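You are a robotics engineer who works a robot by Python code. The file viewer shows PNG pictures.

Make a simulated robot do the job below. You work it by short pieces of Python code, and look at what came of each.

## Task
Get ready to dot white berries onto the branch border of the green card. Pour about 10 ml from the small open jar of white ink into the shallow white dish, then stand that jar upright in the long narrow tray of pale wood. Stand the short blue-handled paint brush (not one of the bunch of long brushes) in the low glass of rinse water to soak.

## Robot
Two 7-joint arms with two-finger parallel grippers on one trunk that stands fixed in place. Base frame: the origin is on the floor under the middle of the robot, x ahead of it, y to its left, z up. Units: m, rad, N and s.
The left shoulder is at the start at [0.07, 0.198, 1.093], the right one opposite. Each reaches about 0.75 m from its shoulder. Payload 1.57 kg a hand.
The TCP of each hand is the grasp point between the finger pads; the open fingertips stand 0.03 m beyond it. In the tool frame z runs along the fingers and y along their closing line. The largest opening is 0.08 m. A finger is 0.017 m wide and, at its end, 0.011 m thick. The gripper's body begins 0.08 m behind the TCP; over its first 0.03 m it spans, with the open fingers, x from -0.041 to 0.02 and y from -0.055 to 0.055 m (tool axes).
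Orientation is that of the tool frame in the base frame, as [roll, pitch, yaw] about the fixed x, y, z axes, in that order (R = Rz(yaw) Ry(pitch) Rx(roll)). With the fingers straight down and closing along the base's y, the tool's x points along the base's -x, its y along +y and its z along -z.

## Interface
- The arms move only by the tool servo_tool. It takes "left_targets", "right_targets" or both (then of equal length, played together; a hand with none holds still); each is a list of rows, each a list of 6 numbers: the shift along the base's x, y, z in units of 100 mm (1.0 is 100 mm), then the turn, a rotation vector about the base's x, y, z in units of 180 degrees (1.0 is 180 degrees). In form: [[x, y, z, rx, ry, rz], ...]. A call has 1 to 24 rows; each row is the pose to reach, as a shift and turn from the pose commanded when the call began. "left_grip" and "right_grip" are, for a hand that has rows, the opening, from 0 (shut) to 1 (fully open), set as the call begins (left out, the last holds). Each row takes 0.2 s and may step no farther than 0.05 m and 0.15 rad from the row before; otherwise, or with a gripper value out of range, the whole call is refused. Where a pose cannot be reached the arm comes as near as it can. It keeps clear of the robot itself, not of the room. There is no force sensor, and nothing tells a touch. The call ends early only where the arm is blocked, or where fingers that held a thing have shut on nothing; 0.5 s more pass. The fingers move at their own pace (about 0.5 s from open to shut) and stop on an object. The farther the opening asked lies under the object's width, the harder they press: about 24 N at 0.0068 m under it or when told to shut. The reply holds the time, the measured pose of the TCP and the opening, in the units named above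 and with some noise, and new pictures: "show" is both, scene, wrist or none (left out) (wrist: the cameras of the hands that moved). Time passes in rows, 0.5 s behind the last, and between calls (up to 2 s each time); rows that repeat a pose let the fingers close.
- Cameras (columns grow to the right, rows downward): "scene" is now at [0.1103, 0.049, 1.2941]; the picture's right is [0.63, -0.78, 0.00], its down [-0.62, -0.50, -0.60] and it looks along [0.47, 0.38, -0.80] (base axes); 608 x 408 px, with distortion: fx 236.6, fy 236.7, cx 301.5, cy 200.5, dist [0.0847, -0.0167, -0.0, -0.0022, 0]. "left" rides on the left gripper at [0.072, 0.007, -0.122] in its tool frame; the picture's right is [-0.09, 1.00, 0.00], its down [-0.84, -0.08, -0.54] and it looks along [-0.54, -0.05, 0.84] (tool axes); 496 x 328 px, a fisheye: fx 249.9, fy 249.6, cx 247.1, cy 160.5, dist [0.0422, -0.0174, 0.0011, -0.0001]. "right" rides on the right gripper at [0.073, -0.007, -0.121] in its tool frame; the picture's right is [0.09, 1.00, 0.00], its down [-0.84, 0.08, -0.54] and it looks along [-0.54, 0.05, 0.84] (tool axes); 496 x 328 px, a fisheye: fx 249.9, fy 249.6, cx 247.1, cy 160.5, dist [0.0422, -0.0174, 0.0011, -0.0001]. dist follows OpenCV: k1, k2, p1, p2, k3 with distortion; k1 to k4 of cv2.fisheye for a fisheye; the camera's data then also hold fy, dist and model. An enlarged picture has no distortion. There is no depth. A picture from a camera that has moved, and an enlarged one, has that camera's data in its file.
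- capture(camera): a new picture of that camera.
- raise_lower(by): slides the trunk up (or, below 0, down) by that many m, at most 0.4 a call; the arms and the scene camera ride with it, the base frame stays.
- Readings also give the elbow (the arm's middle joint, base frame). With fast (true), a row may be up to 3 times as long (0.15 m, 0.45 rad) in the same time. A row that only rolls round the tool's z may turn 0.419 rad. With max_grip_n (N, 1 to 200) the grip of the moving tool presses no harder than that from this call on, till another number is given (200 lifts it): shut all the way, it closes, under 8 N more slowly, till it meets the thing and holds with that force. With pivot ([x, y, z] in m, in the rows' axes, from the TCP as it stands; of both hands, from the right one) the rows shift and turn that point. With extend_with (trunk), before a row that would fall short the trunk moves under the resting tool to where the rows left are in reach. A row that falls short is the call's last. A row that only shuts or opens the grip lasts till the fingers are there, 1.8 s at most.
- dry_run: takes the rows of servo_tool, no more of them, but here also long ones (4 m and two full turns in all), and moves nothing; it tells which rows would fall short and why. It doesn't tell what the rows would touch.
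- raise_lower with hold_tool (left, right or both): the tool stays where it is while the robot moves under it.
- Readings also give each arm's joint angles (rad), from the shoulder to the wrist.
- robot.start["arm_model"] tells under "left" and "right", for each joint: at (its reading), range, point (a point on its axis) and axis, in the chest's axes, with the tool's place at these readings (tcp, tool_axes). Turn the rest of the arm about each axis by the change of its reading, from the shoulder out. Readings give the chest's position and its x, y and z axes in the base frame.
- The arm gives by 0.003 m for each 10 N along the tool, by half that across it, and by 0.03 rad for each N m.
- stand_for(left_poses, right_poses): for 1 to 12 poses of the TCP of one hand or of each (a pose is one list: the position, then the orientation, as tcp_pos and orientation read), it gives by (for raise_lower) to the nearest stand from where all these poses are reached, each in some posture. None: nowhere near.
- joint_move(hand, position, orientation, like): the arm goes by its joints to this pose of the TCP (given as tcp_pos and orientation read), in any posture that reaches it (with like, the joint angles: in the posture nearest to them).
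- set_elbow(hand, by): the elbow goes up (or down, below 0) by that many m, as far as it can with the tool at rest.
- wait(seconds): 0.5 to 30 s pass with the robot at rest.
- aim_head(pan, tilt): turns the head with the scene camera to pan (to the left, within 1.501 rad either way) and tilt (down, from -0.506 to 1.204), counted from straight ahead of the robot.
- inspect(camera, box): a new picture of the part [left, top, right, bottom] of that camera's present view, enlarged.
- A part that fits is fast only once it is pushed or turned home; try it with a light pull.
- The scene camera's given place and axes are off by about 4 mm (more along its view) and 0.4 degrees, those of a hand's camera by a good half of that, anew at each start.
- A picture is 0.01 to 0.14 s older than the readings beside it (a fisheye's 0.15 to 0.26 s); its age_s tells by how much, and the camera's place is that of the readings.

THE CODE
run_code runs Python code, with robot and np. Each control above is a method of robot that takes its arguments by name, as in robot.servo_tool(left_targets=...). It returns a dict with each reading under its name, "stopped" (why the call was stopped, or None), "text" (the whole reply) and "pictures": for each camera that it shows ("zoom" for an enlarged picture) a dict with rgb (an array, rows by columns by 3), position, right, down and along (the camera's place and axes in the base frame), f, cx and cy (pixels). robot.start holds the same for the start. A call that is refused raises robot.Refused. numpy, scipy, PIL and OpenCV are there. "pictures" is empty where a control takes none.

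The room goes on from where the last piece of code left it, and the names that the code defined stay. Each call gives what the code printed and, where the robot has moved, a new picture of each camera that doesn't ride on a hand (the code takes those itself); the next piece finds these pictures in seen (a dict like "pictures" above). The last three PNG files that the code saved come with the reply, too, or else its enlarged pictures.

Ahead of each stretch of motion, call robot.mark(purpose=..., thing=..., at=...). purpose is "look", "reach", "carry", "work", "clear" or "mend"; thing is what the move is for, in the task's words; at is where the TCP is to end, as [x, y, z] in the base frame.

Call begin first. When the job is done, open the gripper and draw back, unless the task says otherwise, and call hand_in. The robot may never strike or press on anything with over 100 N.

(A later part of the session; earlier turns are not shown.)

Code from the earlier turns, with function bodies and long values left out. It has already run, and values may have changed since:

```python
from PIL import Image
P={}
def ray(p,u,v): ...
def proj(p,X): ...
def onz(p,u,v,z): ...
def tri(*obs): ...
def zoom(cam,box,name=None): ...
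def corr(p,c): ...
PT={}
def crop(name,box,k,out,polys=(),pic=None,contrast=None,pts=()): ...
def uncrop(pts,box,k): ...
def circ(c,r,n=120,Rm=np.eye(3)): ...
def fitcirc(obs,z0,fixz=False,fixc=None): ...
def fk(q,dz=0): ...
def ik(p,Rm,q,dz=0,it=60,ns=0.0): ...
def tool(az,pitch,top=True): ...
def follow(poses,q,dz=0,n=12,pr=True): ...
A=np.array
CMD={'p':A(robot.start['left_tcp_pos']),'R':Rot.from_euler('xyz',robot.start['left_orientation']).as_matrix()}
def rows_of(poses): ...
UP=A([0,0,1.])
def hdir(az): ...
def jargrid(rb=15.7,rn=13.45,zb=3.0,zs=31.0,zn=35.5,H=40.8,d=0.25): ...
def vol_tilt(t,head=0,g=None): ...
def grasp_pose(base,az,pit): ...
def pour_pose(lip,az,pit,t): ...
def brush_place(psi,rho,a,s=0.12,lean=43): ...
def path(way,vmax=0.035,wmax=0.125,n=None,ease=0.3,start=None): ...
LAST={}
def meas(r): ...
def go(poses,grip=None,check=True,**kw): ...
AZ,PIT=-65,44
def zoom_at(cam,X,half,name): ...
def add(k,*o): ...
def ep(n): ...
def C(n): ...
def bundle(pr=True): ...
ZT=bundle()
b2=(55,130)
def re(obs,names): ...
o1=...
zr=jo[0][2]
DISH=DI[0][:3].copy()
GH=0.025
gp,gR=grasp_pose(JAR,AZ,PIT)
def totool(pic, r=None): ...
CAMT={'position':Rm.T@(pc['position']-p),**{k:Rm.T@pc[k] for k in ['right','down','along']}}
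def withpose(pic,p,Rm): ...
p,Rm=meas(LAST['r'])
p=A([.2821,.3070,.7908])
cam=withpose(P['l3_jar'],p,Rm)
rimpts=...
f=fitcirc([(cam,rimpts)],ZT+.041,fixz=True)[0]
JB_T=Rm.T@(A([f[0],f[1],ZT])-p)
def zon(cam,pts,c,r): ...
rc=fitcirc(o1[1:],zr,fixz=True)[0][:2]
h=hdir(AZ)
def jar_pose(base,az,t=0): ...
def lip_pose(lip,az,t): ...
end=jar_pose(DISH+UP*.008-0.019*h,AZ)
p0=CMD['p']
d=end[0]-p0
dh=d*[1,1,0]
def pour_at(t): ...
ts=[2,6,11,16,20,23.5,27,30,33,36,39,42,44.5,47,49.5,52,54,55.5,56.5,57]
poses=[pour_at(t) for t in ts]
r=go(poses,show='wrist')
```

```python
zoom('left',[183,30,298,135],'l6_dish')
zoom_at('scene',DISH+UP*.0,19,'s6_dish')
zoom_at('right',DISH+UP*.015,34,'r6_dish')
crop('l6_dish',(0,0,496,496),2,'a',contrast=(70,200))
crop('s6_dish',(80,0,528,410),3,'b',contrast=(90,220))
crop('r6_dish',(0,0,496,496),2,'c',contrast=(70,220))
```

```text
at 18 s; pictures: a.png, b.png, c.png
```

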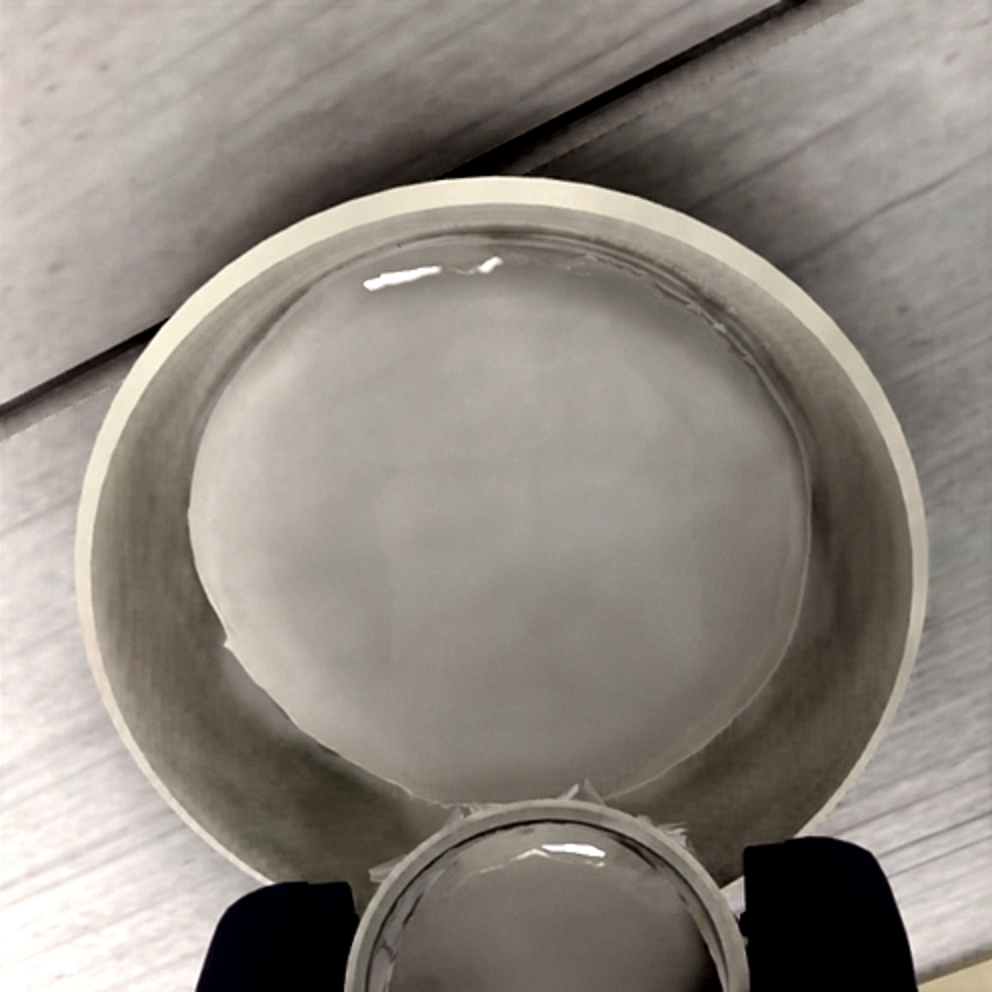

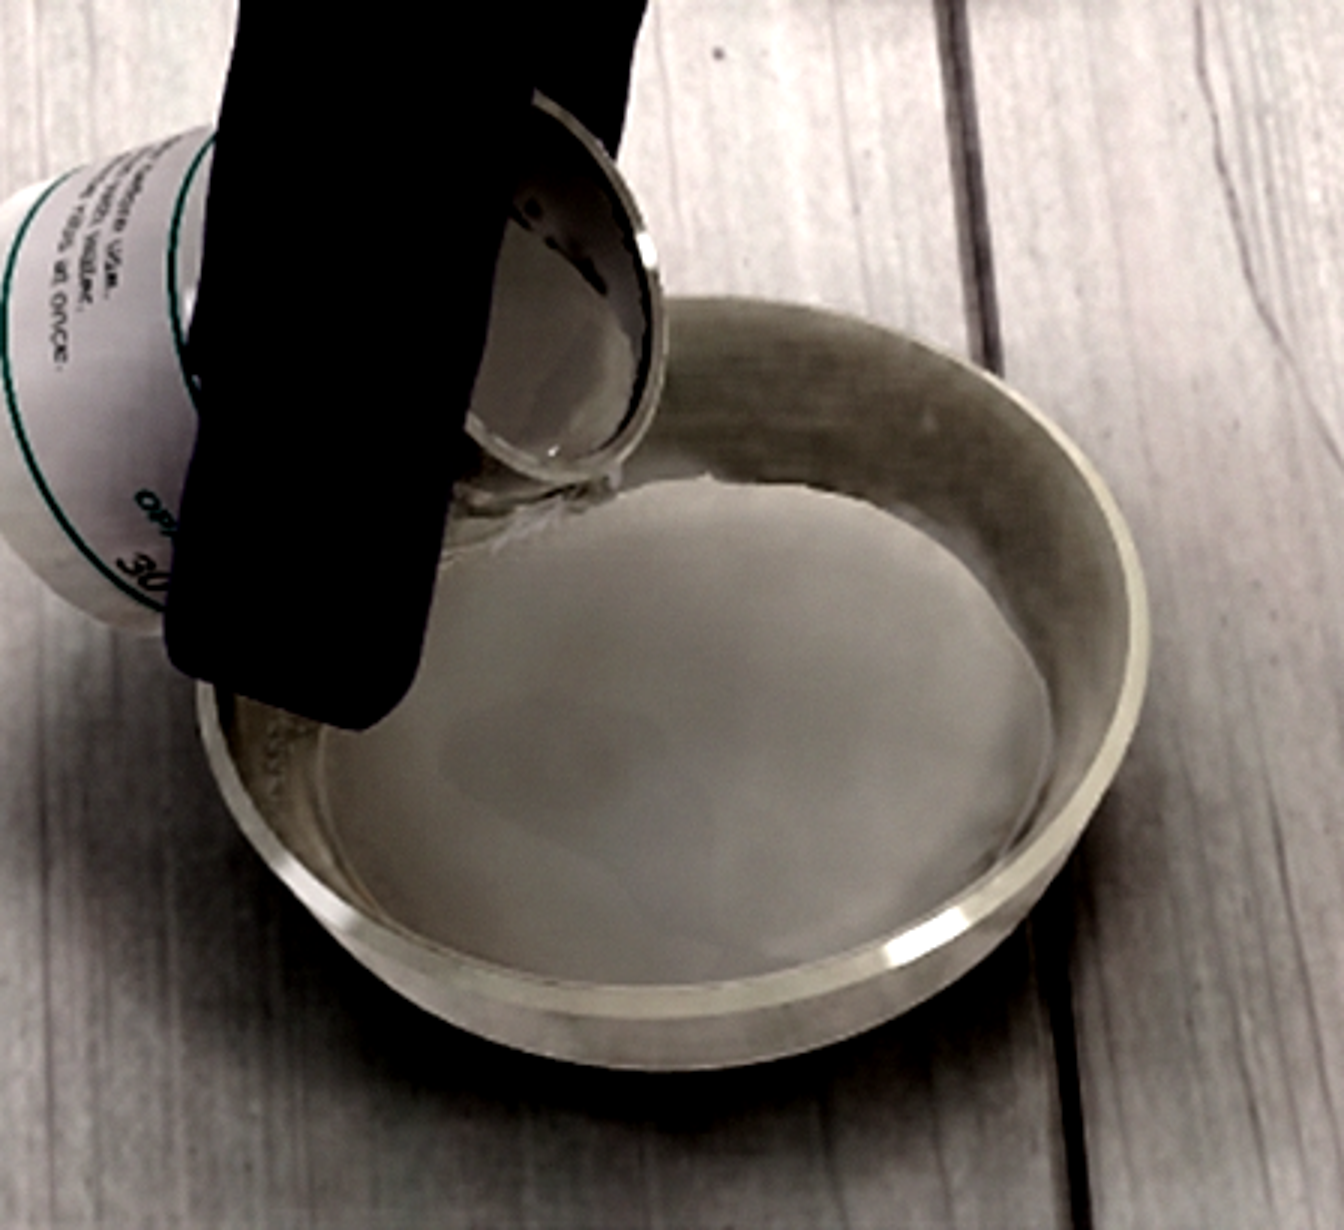

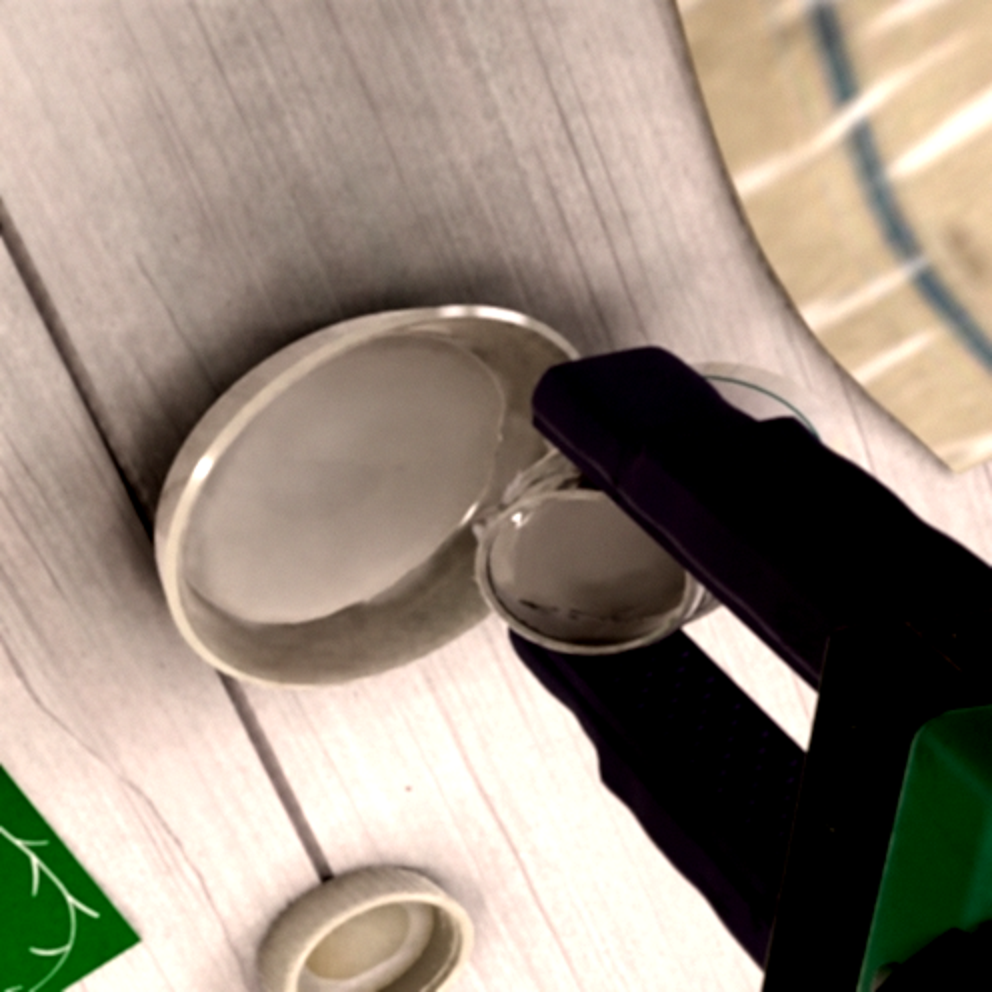

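```python
def pool(cam,rim,edge,zr=None):
    zr=zr or DISH[2]
    a=fitcirc([(cam,rim)],zr,fixz=True);e=fitcirc([(cam,edge)],0.763,fixc=a[0][:2])
    print('rim',a[0].round(4),'edge below rim mm',((zr-e[0][2])*1000).round(1),'r',(e[0][3]*1000).round(1),'res',round(e[1]*1000,2))
pool(C('l6_dish'),uncrop([(500,176),(700,222),(860,365),(929,560),(890,730),(800,835),(250,885),(130,750),(76,560),(130,380),(290,228)],(0,0),2),
 uncrop([(480,238),(640,272),(770,385),(808,520),(785,650),(680,765),(440,800),(320,745),(230,645),(190,510),(240,365),(350,265)],(0,0),2))
pool(C('s6_dish'),uncrop([(720,295),(920,335),(1080,450),(1150,630),(1090,820),(920,965),(650,1018),(400,970),(250,840),(198,700)],(80,0),3),
 uncrop([(680,480),(840,497),(970,575),(1050,720),(1000,860),(380,910),(320,770),(450,560)],(80,0),3))
pool(C('r6_dish'),uncrop([(470,305),(570,350),(330,328),(210,410),(156,550),(200,655),(310,688),(440,645)],(0,0),2),
 uncrop([(410,335),(490,370),(502,430),(470,520),(380,595),(280,624),(195,580)],(0,0),2))
crop('s_dish',(110,30,490,360),3,'a',contrast=(150,225))
crop('l_dish',(100,110,400,400),4,'b',contrast=(150,225))
crop('r_dish',(70,110,410,420),3,'c',contrast=(140,215))
```

```text
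rim [0.373  0.3307 0.7743 0.0355] edge below rim mm 12.1 r 27.2 res 0.42
rim [0.3709 0.3293 0.7743 0.0359] edge below rim mm 11.7 r 27.3 res 0.32
rim [0.3696 0.3266 0.7743 0.0364] edge below rim mm 8.3 r 27.3 res 0.39
at 18 s; pictures: a.png, b.png, c.png
```

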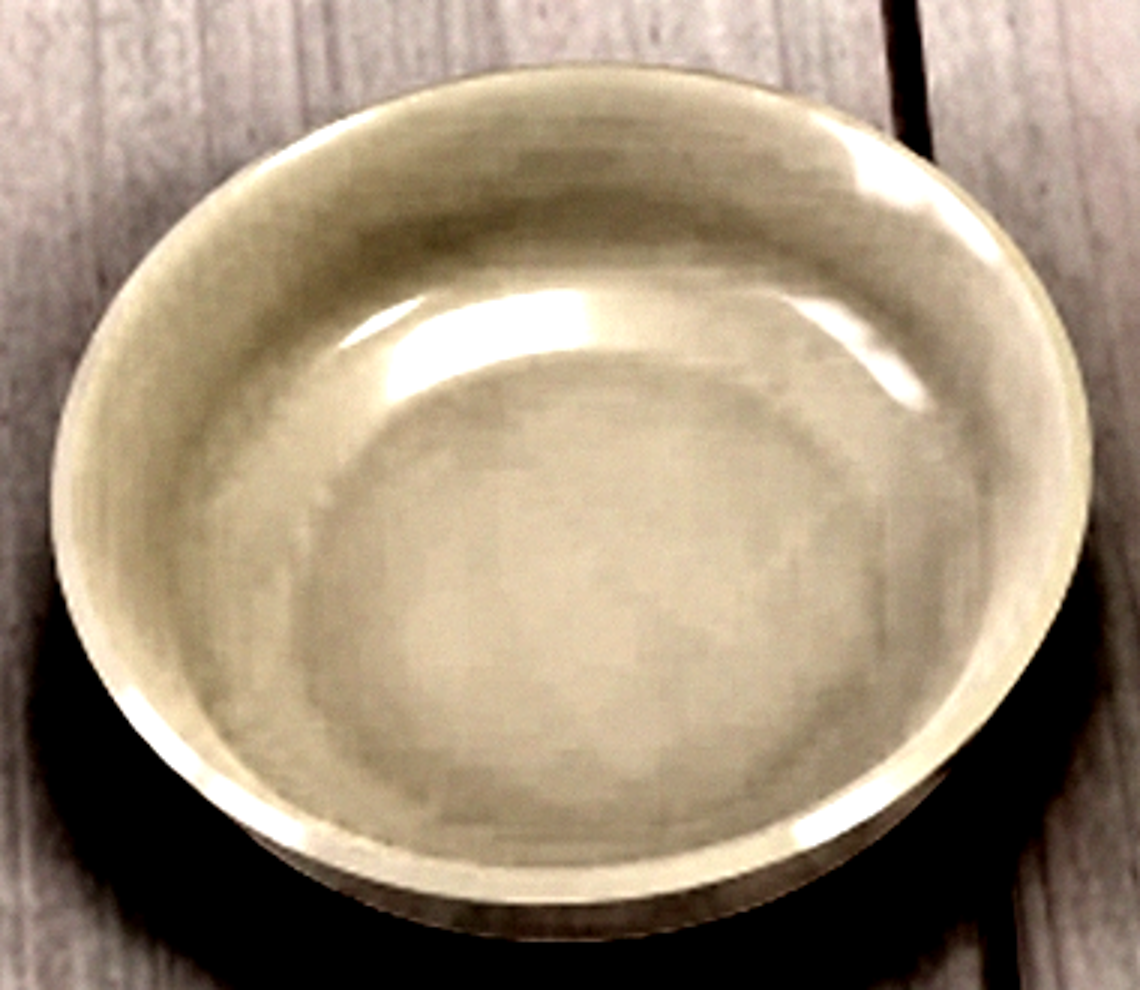

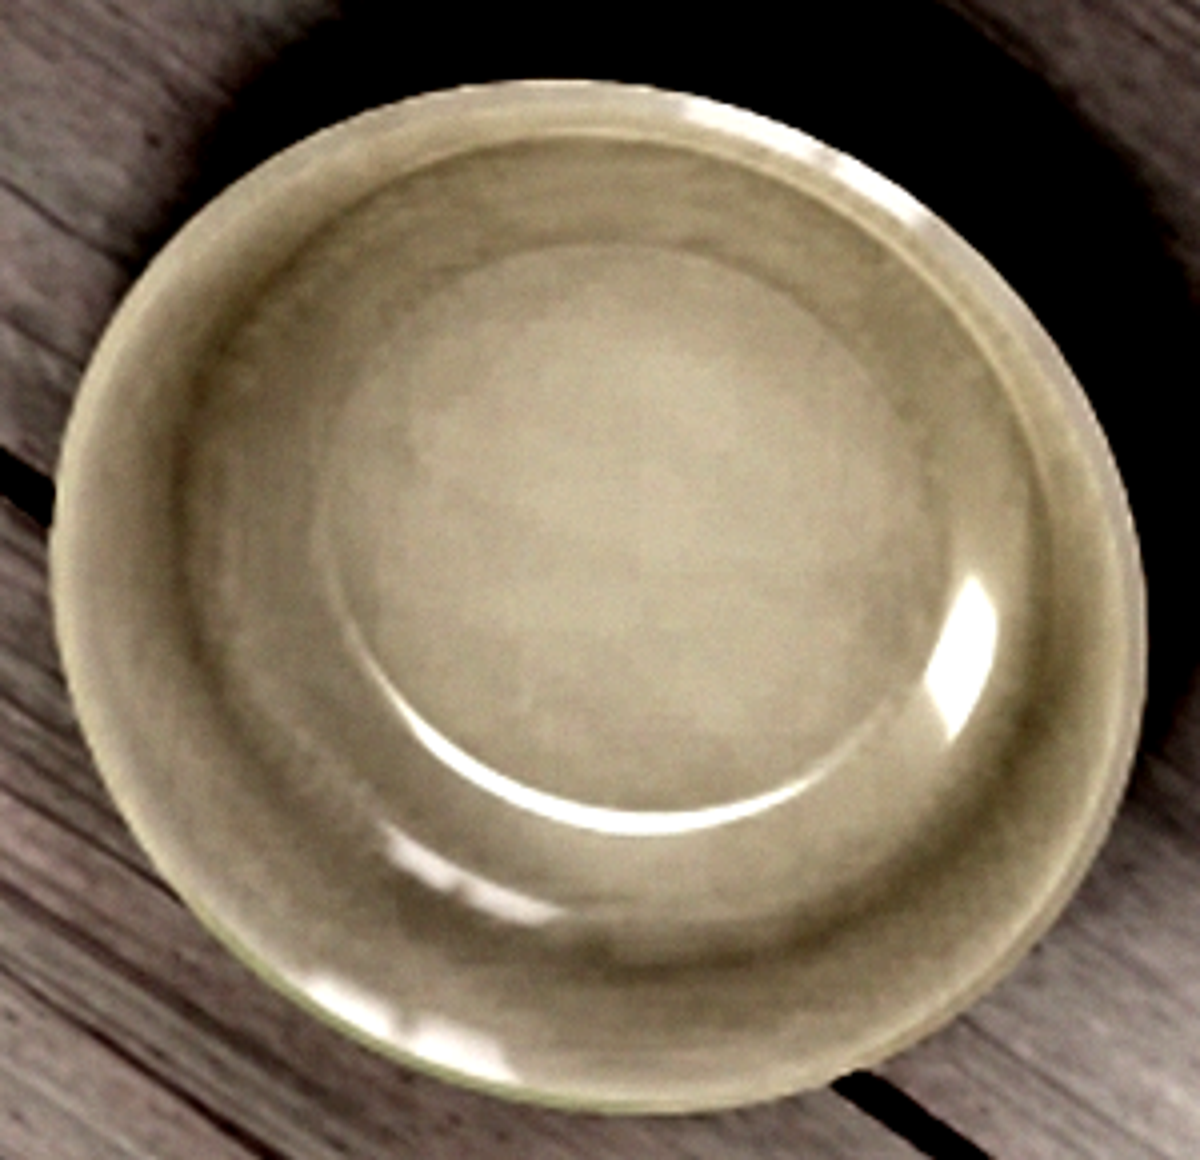

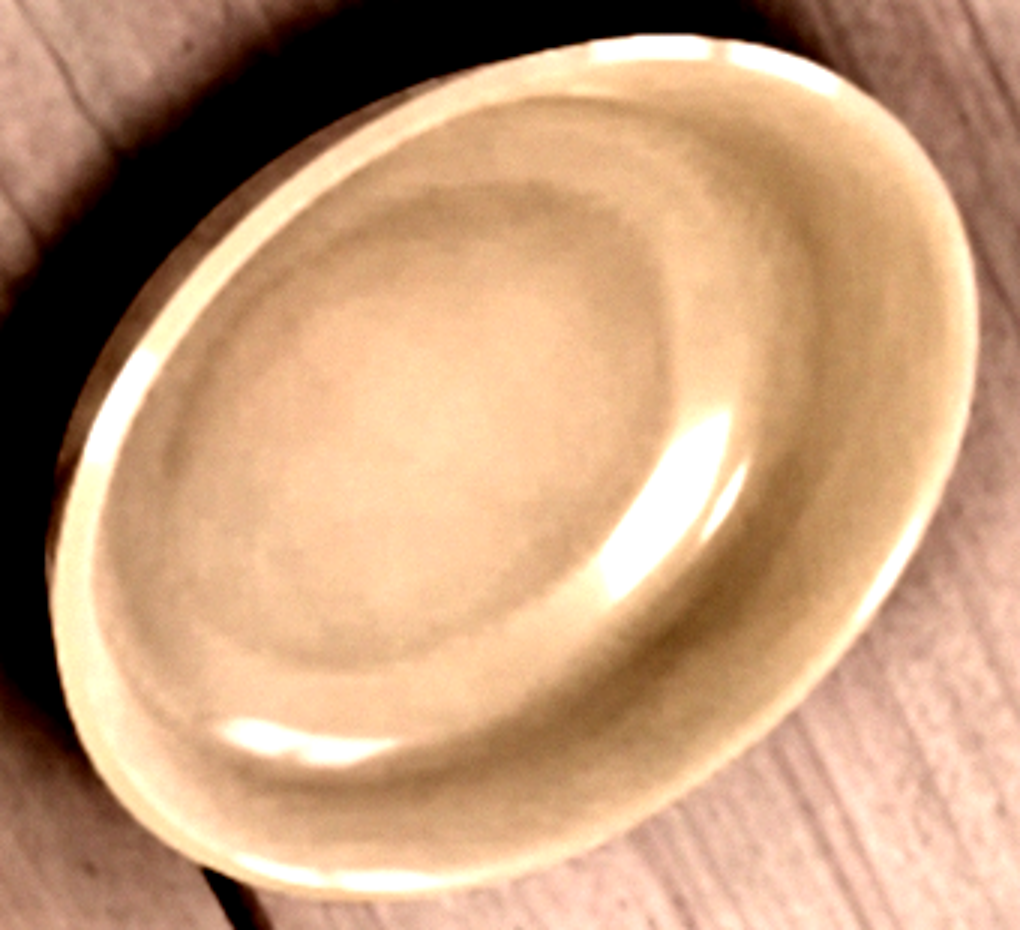

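```python
pool(C('s_dish'),uncrop([(610,62),(830,105),(1020,250),(1092,460),(1020,690),(820,850),(560,903),(300,850),(120,700),(52,500),(130,290),(340,120)],(110,30),3),
 uncrop([(600,350),(760,388),(865,490),(888,620),(800,790),(590,850),(410,795),(310,680),(305,550),(390,425),(490,367)],(110,30),3))
pool(C('l_dish'),uncrop([(560,78),(850,158),(1070,370),(1147,640),(1050,925),(860,1072),(650,1113),(380,1050),(150,860),(50,560),(130,290),(330,125)],(100,110),4),
 uncrop([(610,243),(800,300),(920,440),(945,600),(830,775),(650,830),(480,785),(350,640),(320,470),(430,305)],(100,110),4))
pool(C('r_dish'),uncrop([(660,34),(860,95),(978,320),(900,590),(680,795),(360,900),(130,820),(52,600),(130,350),(330,145)],(70,110),3),
 uncrop([(490,183),(630,225),(675,350),(620,530),(490,630),(340,672),(200,610),(165,470),(230,320),(350,225)],(70,110),3))
# ink level in the tilted jar
p,Rm=meas(LAST['r'])
JR=Rm@tool(AZ,PIT).T;jb=p+Rm@JB_T;ax=JR@UP
lip_in=jb+ax*.041+JR@h*.0134;print('inner lip',lip_in,np.degrees(np.arccos(ax[2])))
def contour(zl):
    out=[]
    for s in np.arange(.003,.0411,.0007):
        r=np.interp(s,[0,.028,.0315,.05],[.0156,.0156,.0133,.0133]);c=jb+ax*s;e=JR@h
        x=(zl-c[2])/e[2]
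        if abs(x)<r:
            for sg in (1,-1): out.append(c+x*e+sg*np.sqrt(r*r-x*x)*np.cross(ax,e))
    return A(out)
zoom_at('scene',jb+ax*.03,12,'s6_jar');zoom_at('right',jb+ax*.04,14,'r6_jar');zoom_at('left',jb+ax*.035,34,'l6_jar')
pl=[(circ(jb+ax*.041,.015,60,JR),'yellow'),(contour(lip_in[2]),'red'),(contour(lip_in[2]+.003),'cyan')]
crop('s6_jar',(100,0,508,410),2,'a',pl,contrast=(40,200));crop('r6_jar',(0,0,496,496),2,'b',pl,contrast=(40,200));crop('l6_jar',(0,0,496,496),2,'c',pl,contrast=(40,200),pic=withpose(P['l6_jar'],p,Rm))
```

```text
rim [0.3714 0.3293 0.7743 0.0358] edge below rim mm 15.1 r 21.2 res 0.46
rim [0.3712 0.329  0.7743 0.0358] edge below rim mm 13.5 r 20.8 res 0.4
rim [0.3709 0.3295 0.7743 0.0359] edge below rim mm 14.1 r 20.8 res 0.32
inner lip [0.37051951 0.32675239 0.80431847] 57.06374644953134
at 18 s; pictures: a.png, b.png, c.png
```

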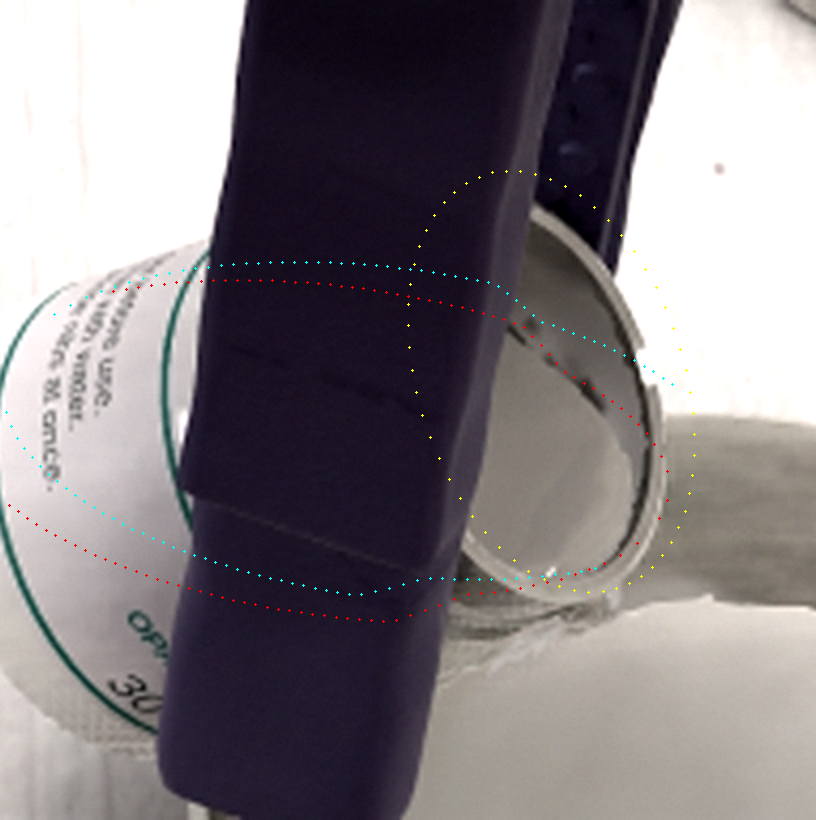

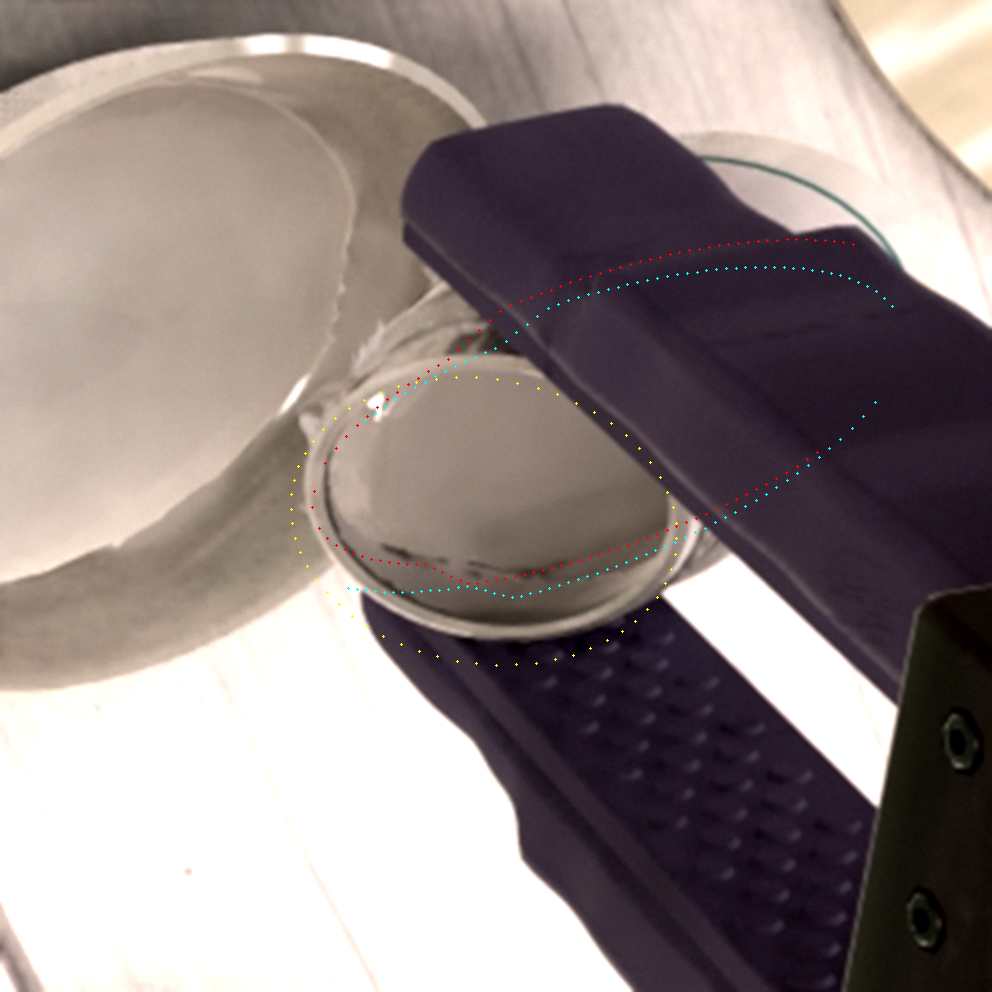

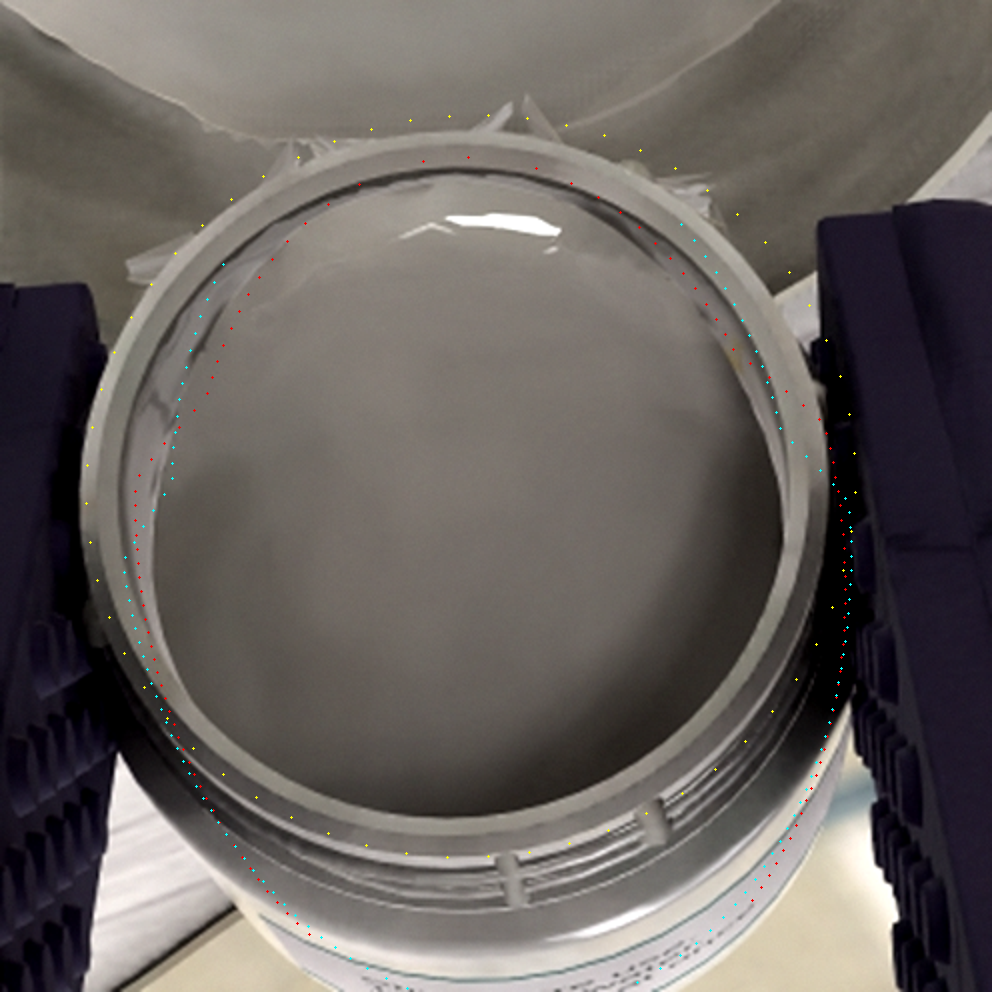

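```python
def shifted(cam,rim):
    a=fitcirc([(cam,rim)],DISH[2],fixz=True)[0];q=dict(cam);q['position']=cam['position']+[*(DISH[:2]-a[:2]),0];return q
cl=shifted(C('l6_dish'),uncrop([(500,176),(700,222),(860,365),(929,560),(890,730),(800,835),(250,885),(130,750),(76,560),(130,380),(290,228)],(0,0),2))
cs=shifted(C('s6_dish'),uncrop([(720,295),(920,335),(1080,450),(1150,630),(1090,820),(920,965),(650,1018),(400,970),(250,840),(198,700)],(80,0),3))
cr=shifted(C('r6_dish'),uncrop([(470,305),(570,350),(330,328),(210,410),(156,550),(200,655),(310,688),(440,645)],(0,0),2))
X,e=tri((cl,*uncrop([(226,646)],(0,0),2)[0]),(cs,*uncrop([(708,475)],(80,0),3)[0]),(cr,*uncrop([(363,604)],(0,0),2)[0]));print((X-DISH)*1000,e)
r=robot.wait(seconds=2);print(r['t'])
zoom('left',[183,30,298,135],'l7_dish')
zoom_at('scene',DISH+UP*.0,19,'s7_dish')
zoom_at('right',DISH+UP*.0,24,'r7_dish')
crop('l7_dish',(0,0,496,496),2,'a',contrast=(70,200))
crop('s7_dish',(80,0,528,410),3,'b',contrast=(90,220))
crop('r7_dish',(0,0,496,496),2,'c',contrast=(70,220))
```

```text
[21.19627025 16.25981425 -9.78093429] [0.0006, 0.0007, 0.0011]
20.4
at 20 s; pictures: scene, a.png, b.png, c.png
```

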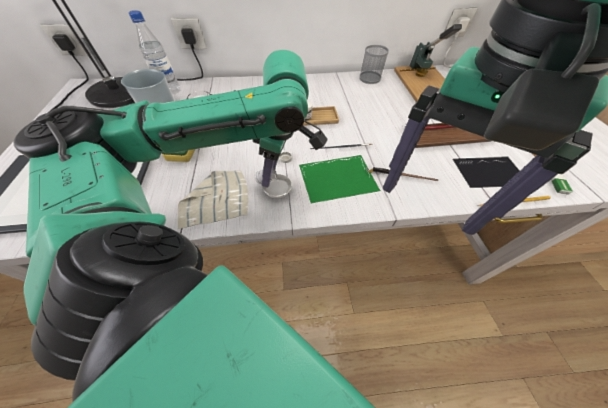

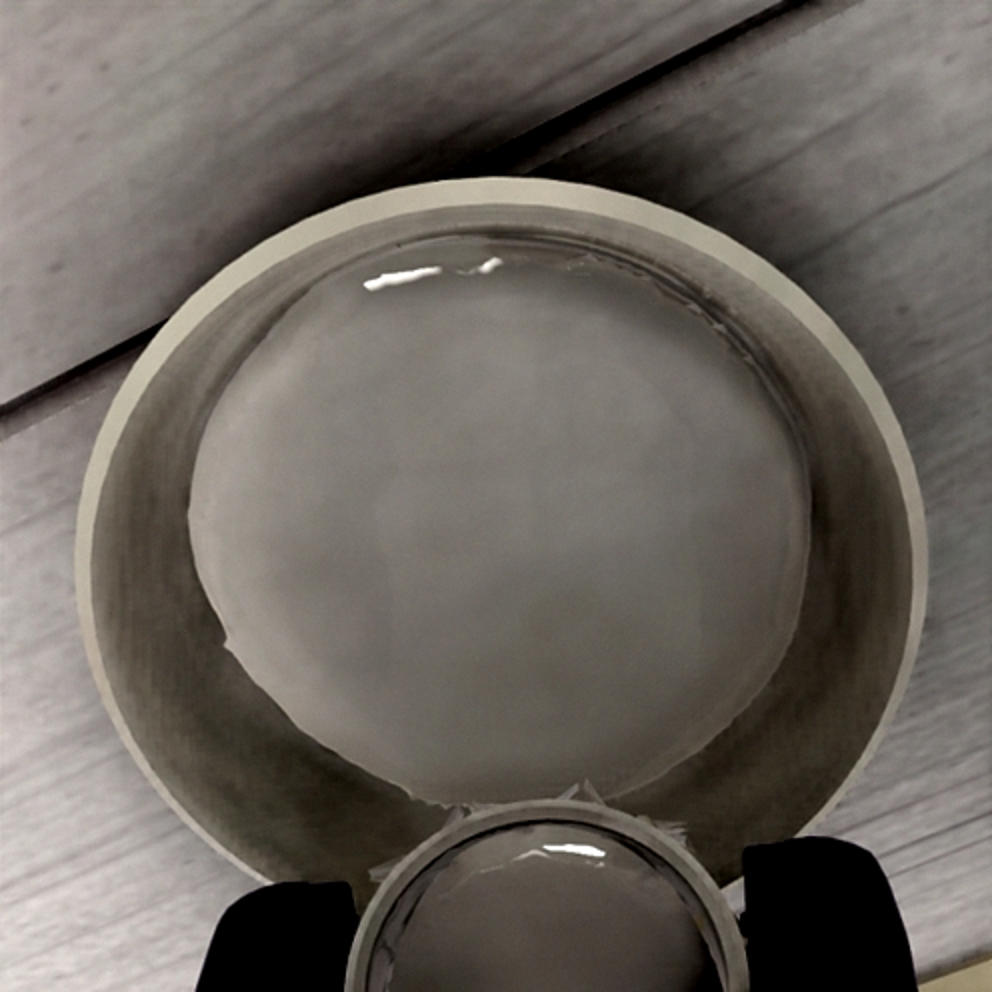

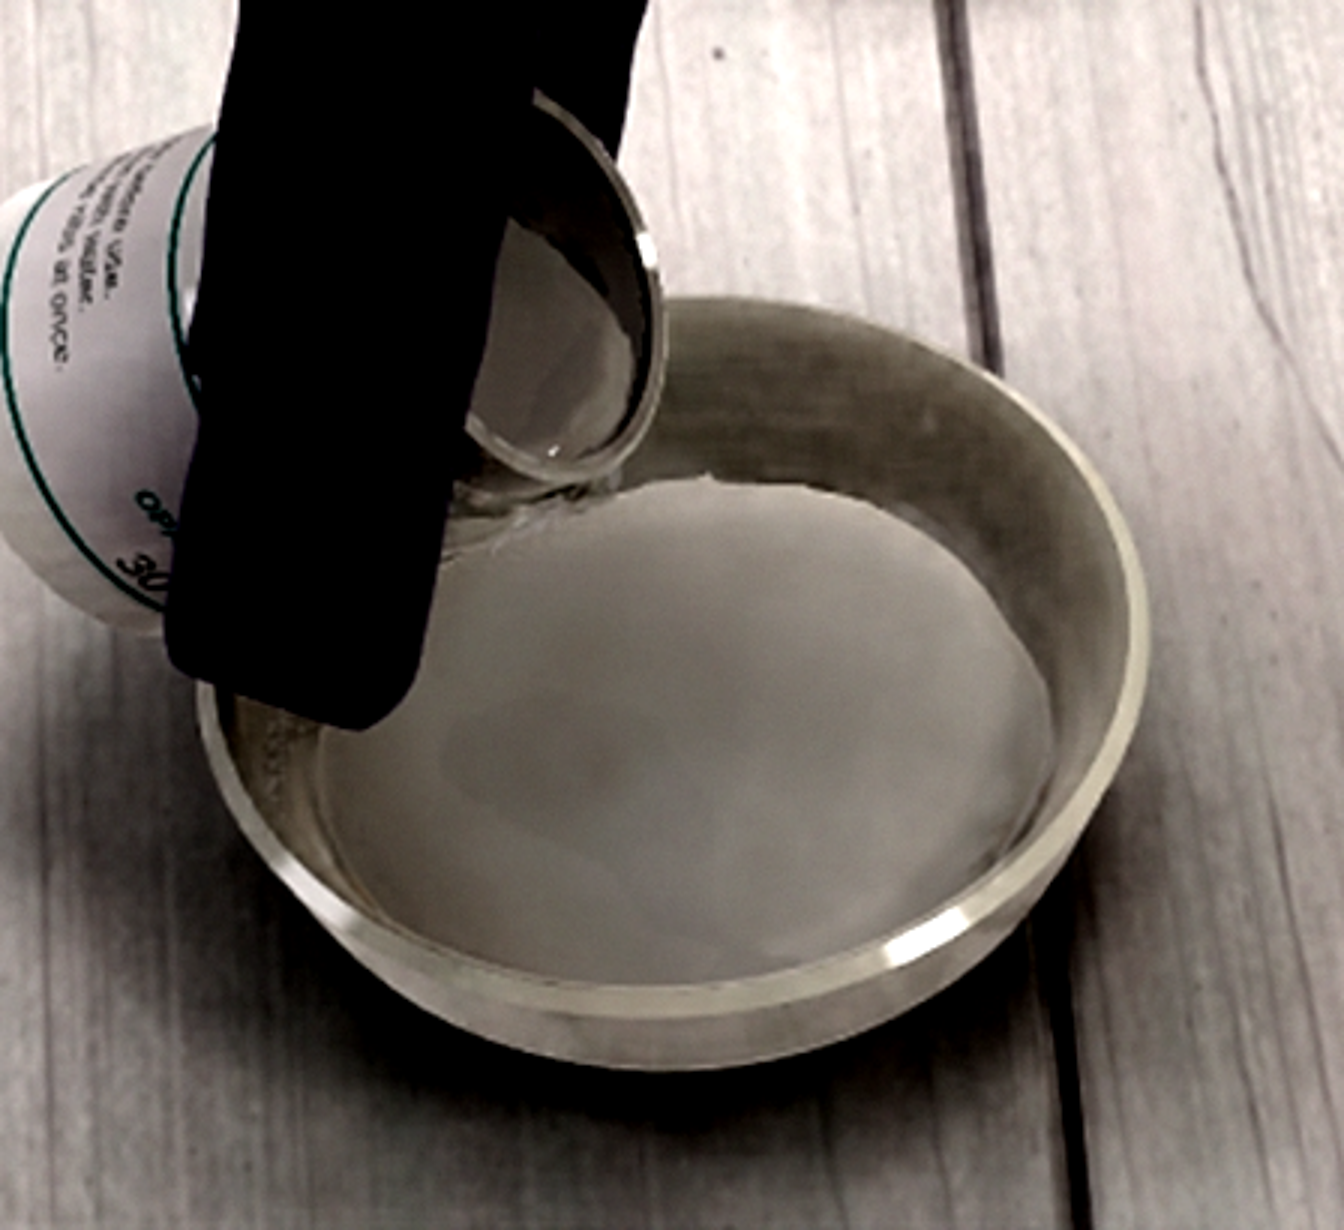

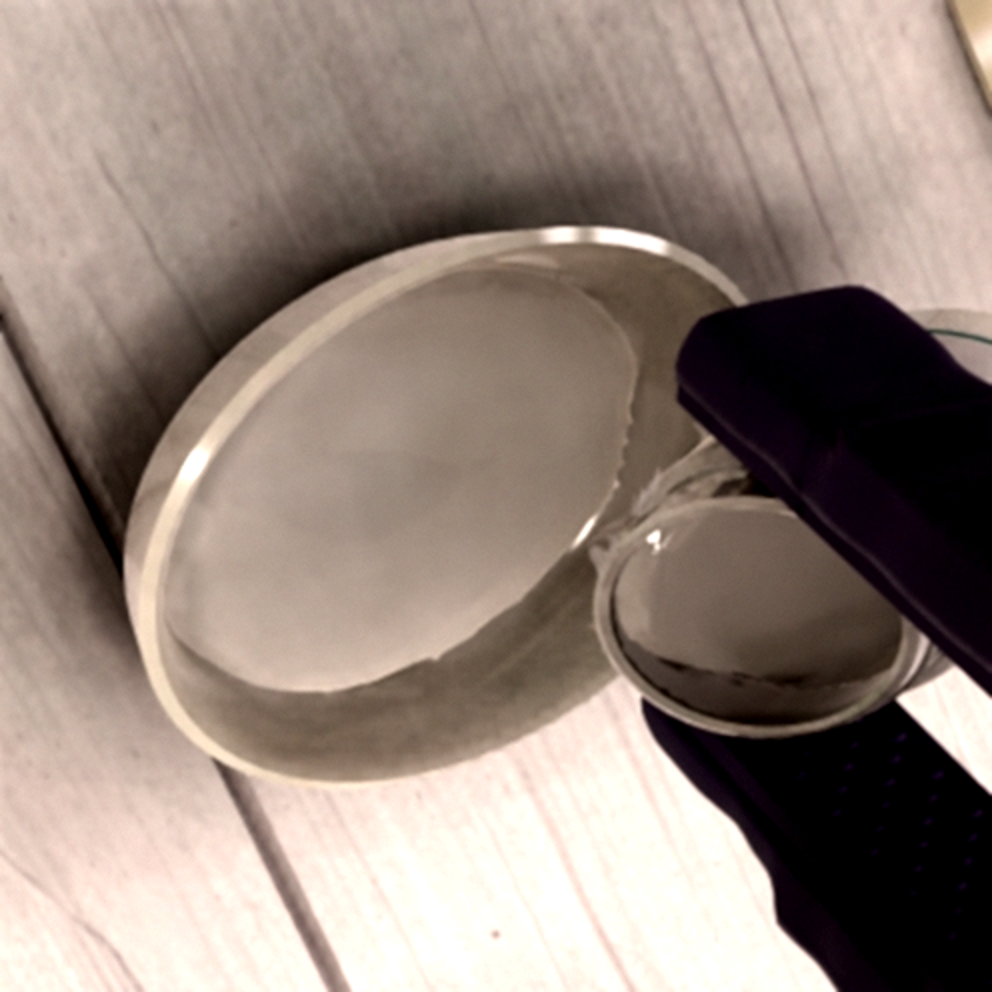

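```python
def jarhead(cam,rim,edge,r=None):
    p,Rm=meas(r or LAST['r']);JR=Rm@tool(AZ,PIT).T;jb=p+Rm@JB_T
    q=dict(cam);q['position']=JR.T@(cam['position']-jb)
    for k in ['right','down','along']: q[k]=JR.T@cam[k]
    a=fitcirc([(q,rim)],.041,fixz=True)[0];q['position']=q['position']-[a[0],a[1],0]
    out=[]
    for u,v in edge:
        o,d=ray(q,u,v);t0=(.041-o[2])/d[2]
        for t in t0+np.arange(0,.05,.0001):
            X=o+t*d
            if np.hypot(*X[:2])>np.interp(X[2],[0,.028,.0315,.05],[.0155,.0155,.0132,.0132]): break
        out.append((round(X[2]*1000,1),round((JR@(X-(UP*.041+h*.0132)))[2]*1000,1)))
    print('rim',(a*1000).round(1),'(along, head)',A(out).tolist())
jarhead(C('r7_dish'),uncrop([(740,496),(660,512),(605,565),(598,630),(660,705),(770,738),(870,715),(918,650)],(0,0),2),uncrop([(625,628),(660,655),(700,668),(750,676),(810,684),(860,672)],(0,0),2))
jarhead(C('s7_dish'),uncrop([(540,92),(610,160),(660,270),(662,380),(620,465),(550,483),(480,445)],(80,0),3),uncrop([(512,222),(560,252),(600,295),(628,345),(635,390)],(80,0),3))
for kw in [dict(rb=15.5,rn=13.2,zs=28,zn=31.5,H=40.6)]:
    g=jargrid(d=0.1,**kw)
    for lev in (35.3,36.3):
        V0=g[2][g[1]<lev].sum()
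        print(kw['rb'],lev,round(V0,1),{t:[round(float(V0-vol_tilt(t,hd,g)),1) for hd in (0,1,2,3)] for t in (57,60,61,62)})
```

```text
rim [-3.  -0.3 41.  14.9] (along, head) [[39.3, -0.3], [36.8, 0.5], [34.4, 1.6], [32.0, 3.5], [31.5, 7.8], [24.6, 5.5]]
rim [-3.5  0.1 41.  14.6] (along, head) [[30.8, 2.2], [34.0, 1.7], [36.4, 0.6], [38.5, -0.3], [39.8, -0.6]]
15.5 35.3 23.2 {57: [10.6, 9.5, 8.3, 7.2], 60: [12.1, 10.9, 9.8, 8.6], 61: [12.5, 11.4, 10.3, 9.1], 62: [13.0, 11.9, 10.7, 9.6]}
15.5 36.3 23.8 {57: [11.2, 10.0, 8.9, 7.7], 60: [12.6, 11.5, 10.3, 9.2], 61: [13.1, 12.0, 10.8, 9.7], 62: [13.5, 12.4, 11.3, 10.1]}
at 20 s; pictures: none, as the robot has not moved
```

```python
poses=[pour_at(t) for t in (57.8,59.2,60.4,61)]
robot.mark(purpose='work',thing='pour white ink into the shallow white dish',at=poses[-1][0].tolist())
r=go(poses)
zoom('left',[183,30,298,135],'l8_dish')
r=robot.wait(seconds=1.0)
zoom('left',[183,30,298,135],'l9_dish')
zoom_at('scene',DISH+UP*.0,19,'s9_dish')
zoom_at('right',DISH+UP*.0,24,'r9_dish')
crop('l9_dish',(0,0,496,496),2,'a',contrast=(70,200))
crop('s9_dish',(80,0,528,410),3,'b',contrast=(90,220))
crop('r9_dish',(0,0,496,496),2,'c',contrast=(70,220))
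```

```text
4 rows stopped None t 21.6 tcp [0.365  0.339  0.8187] err mm [-1.  -0.9 -0.7] rot [0.0041 0.0013 0.0003] grip 0.0313 q [0.909, 1.347, -0.82, 2.255, 1.433, -2.019, 2.829] chest [0.0019, 0.0005, 1.0015]
at 24 s; pictures: scene, a.png, b.png, c.png
```

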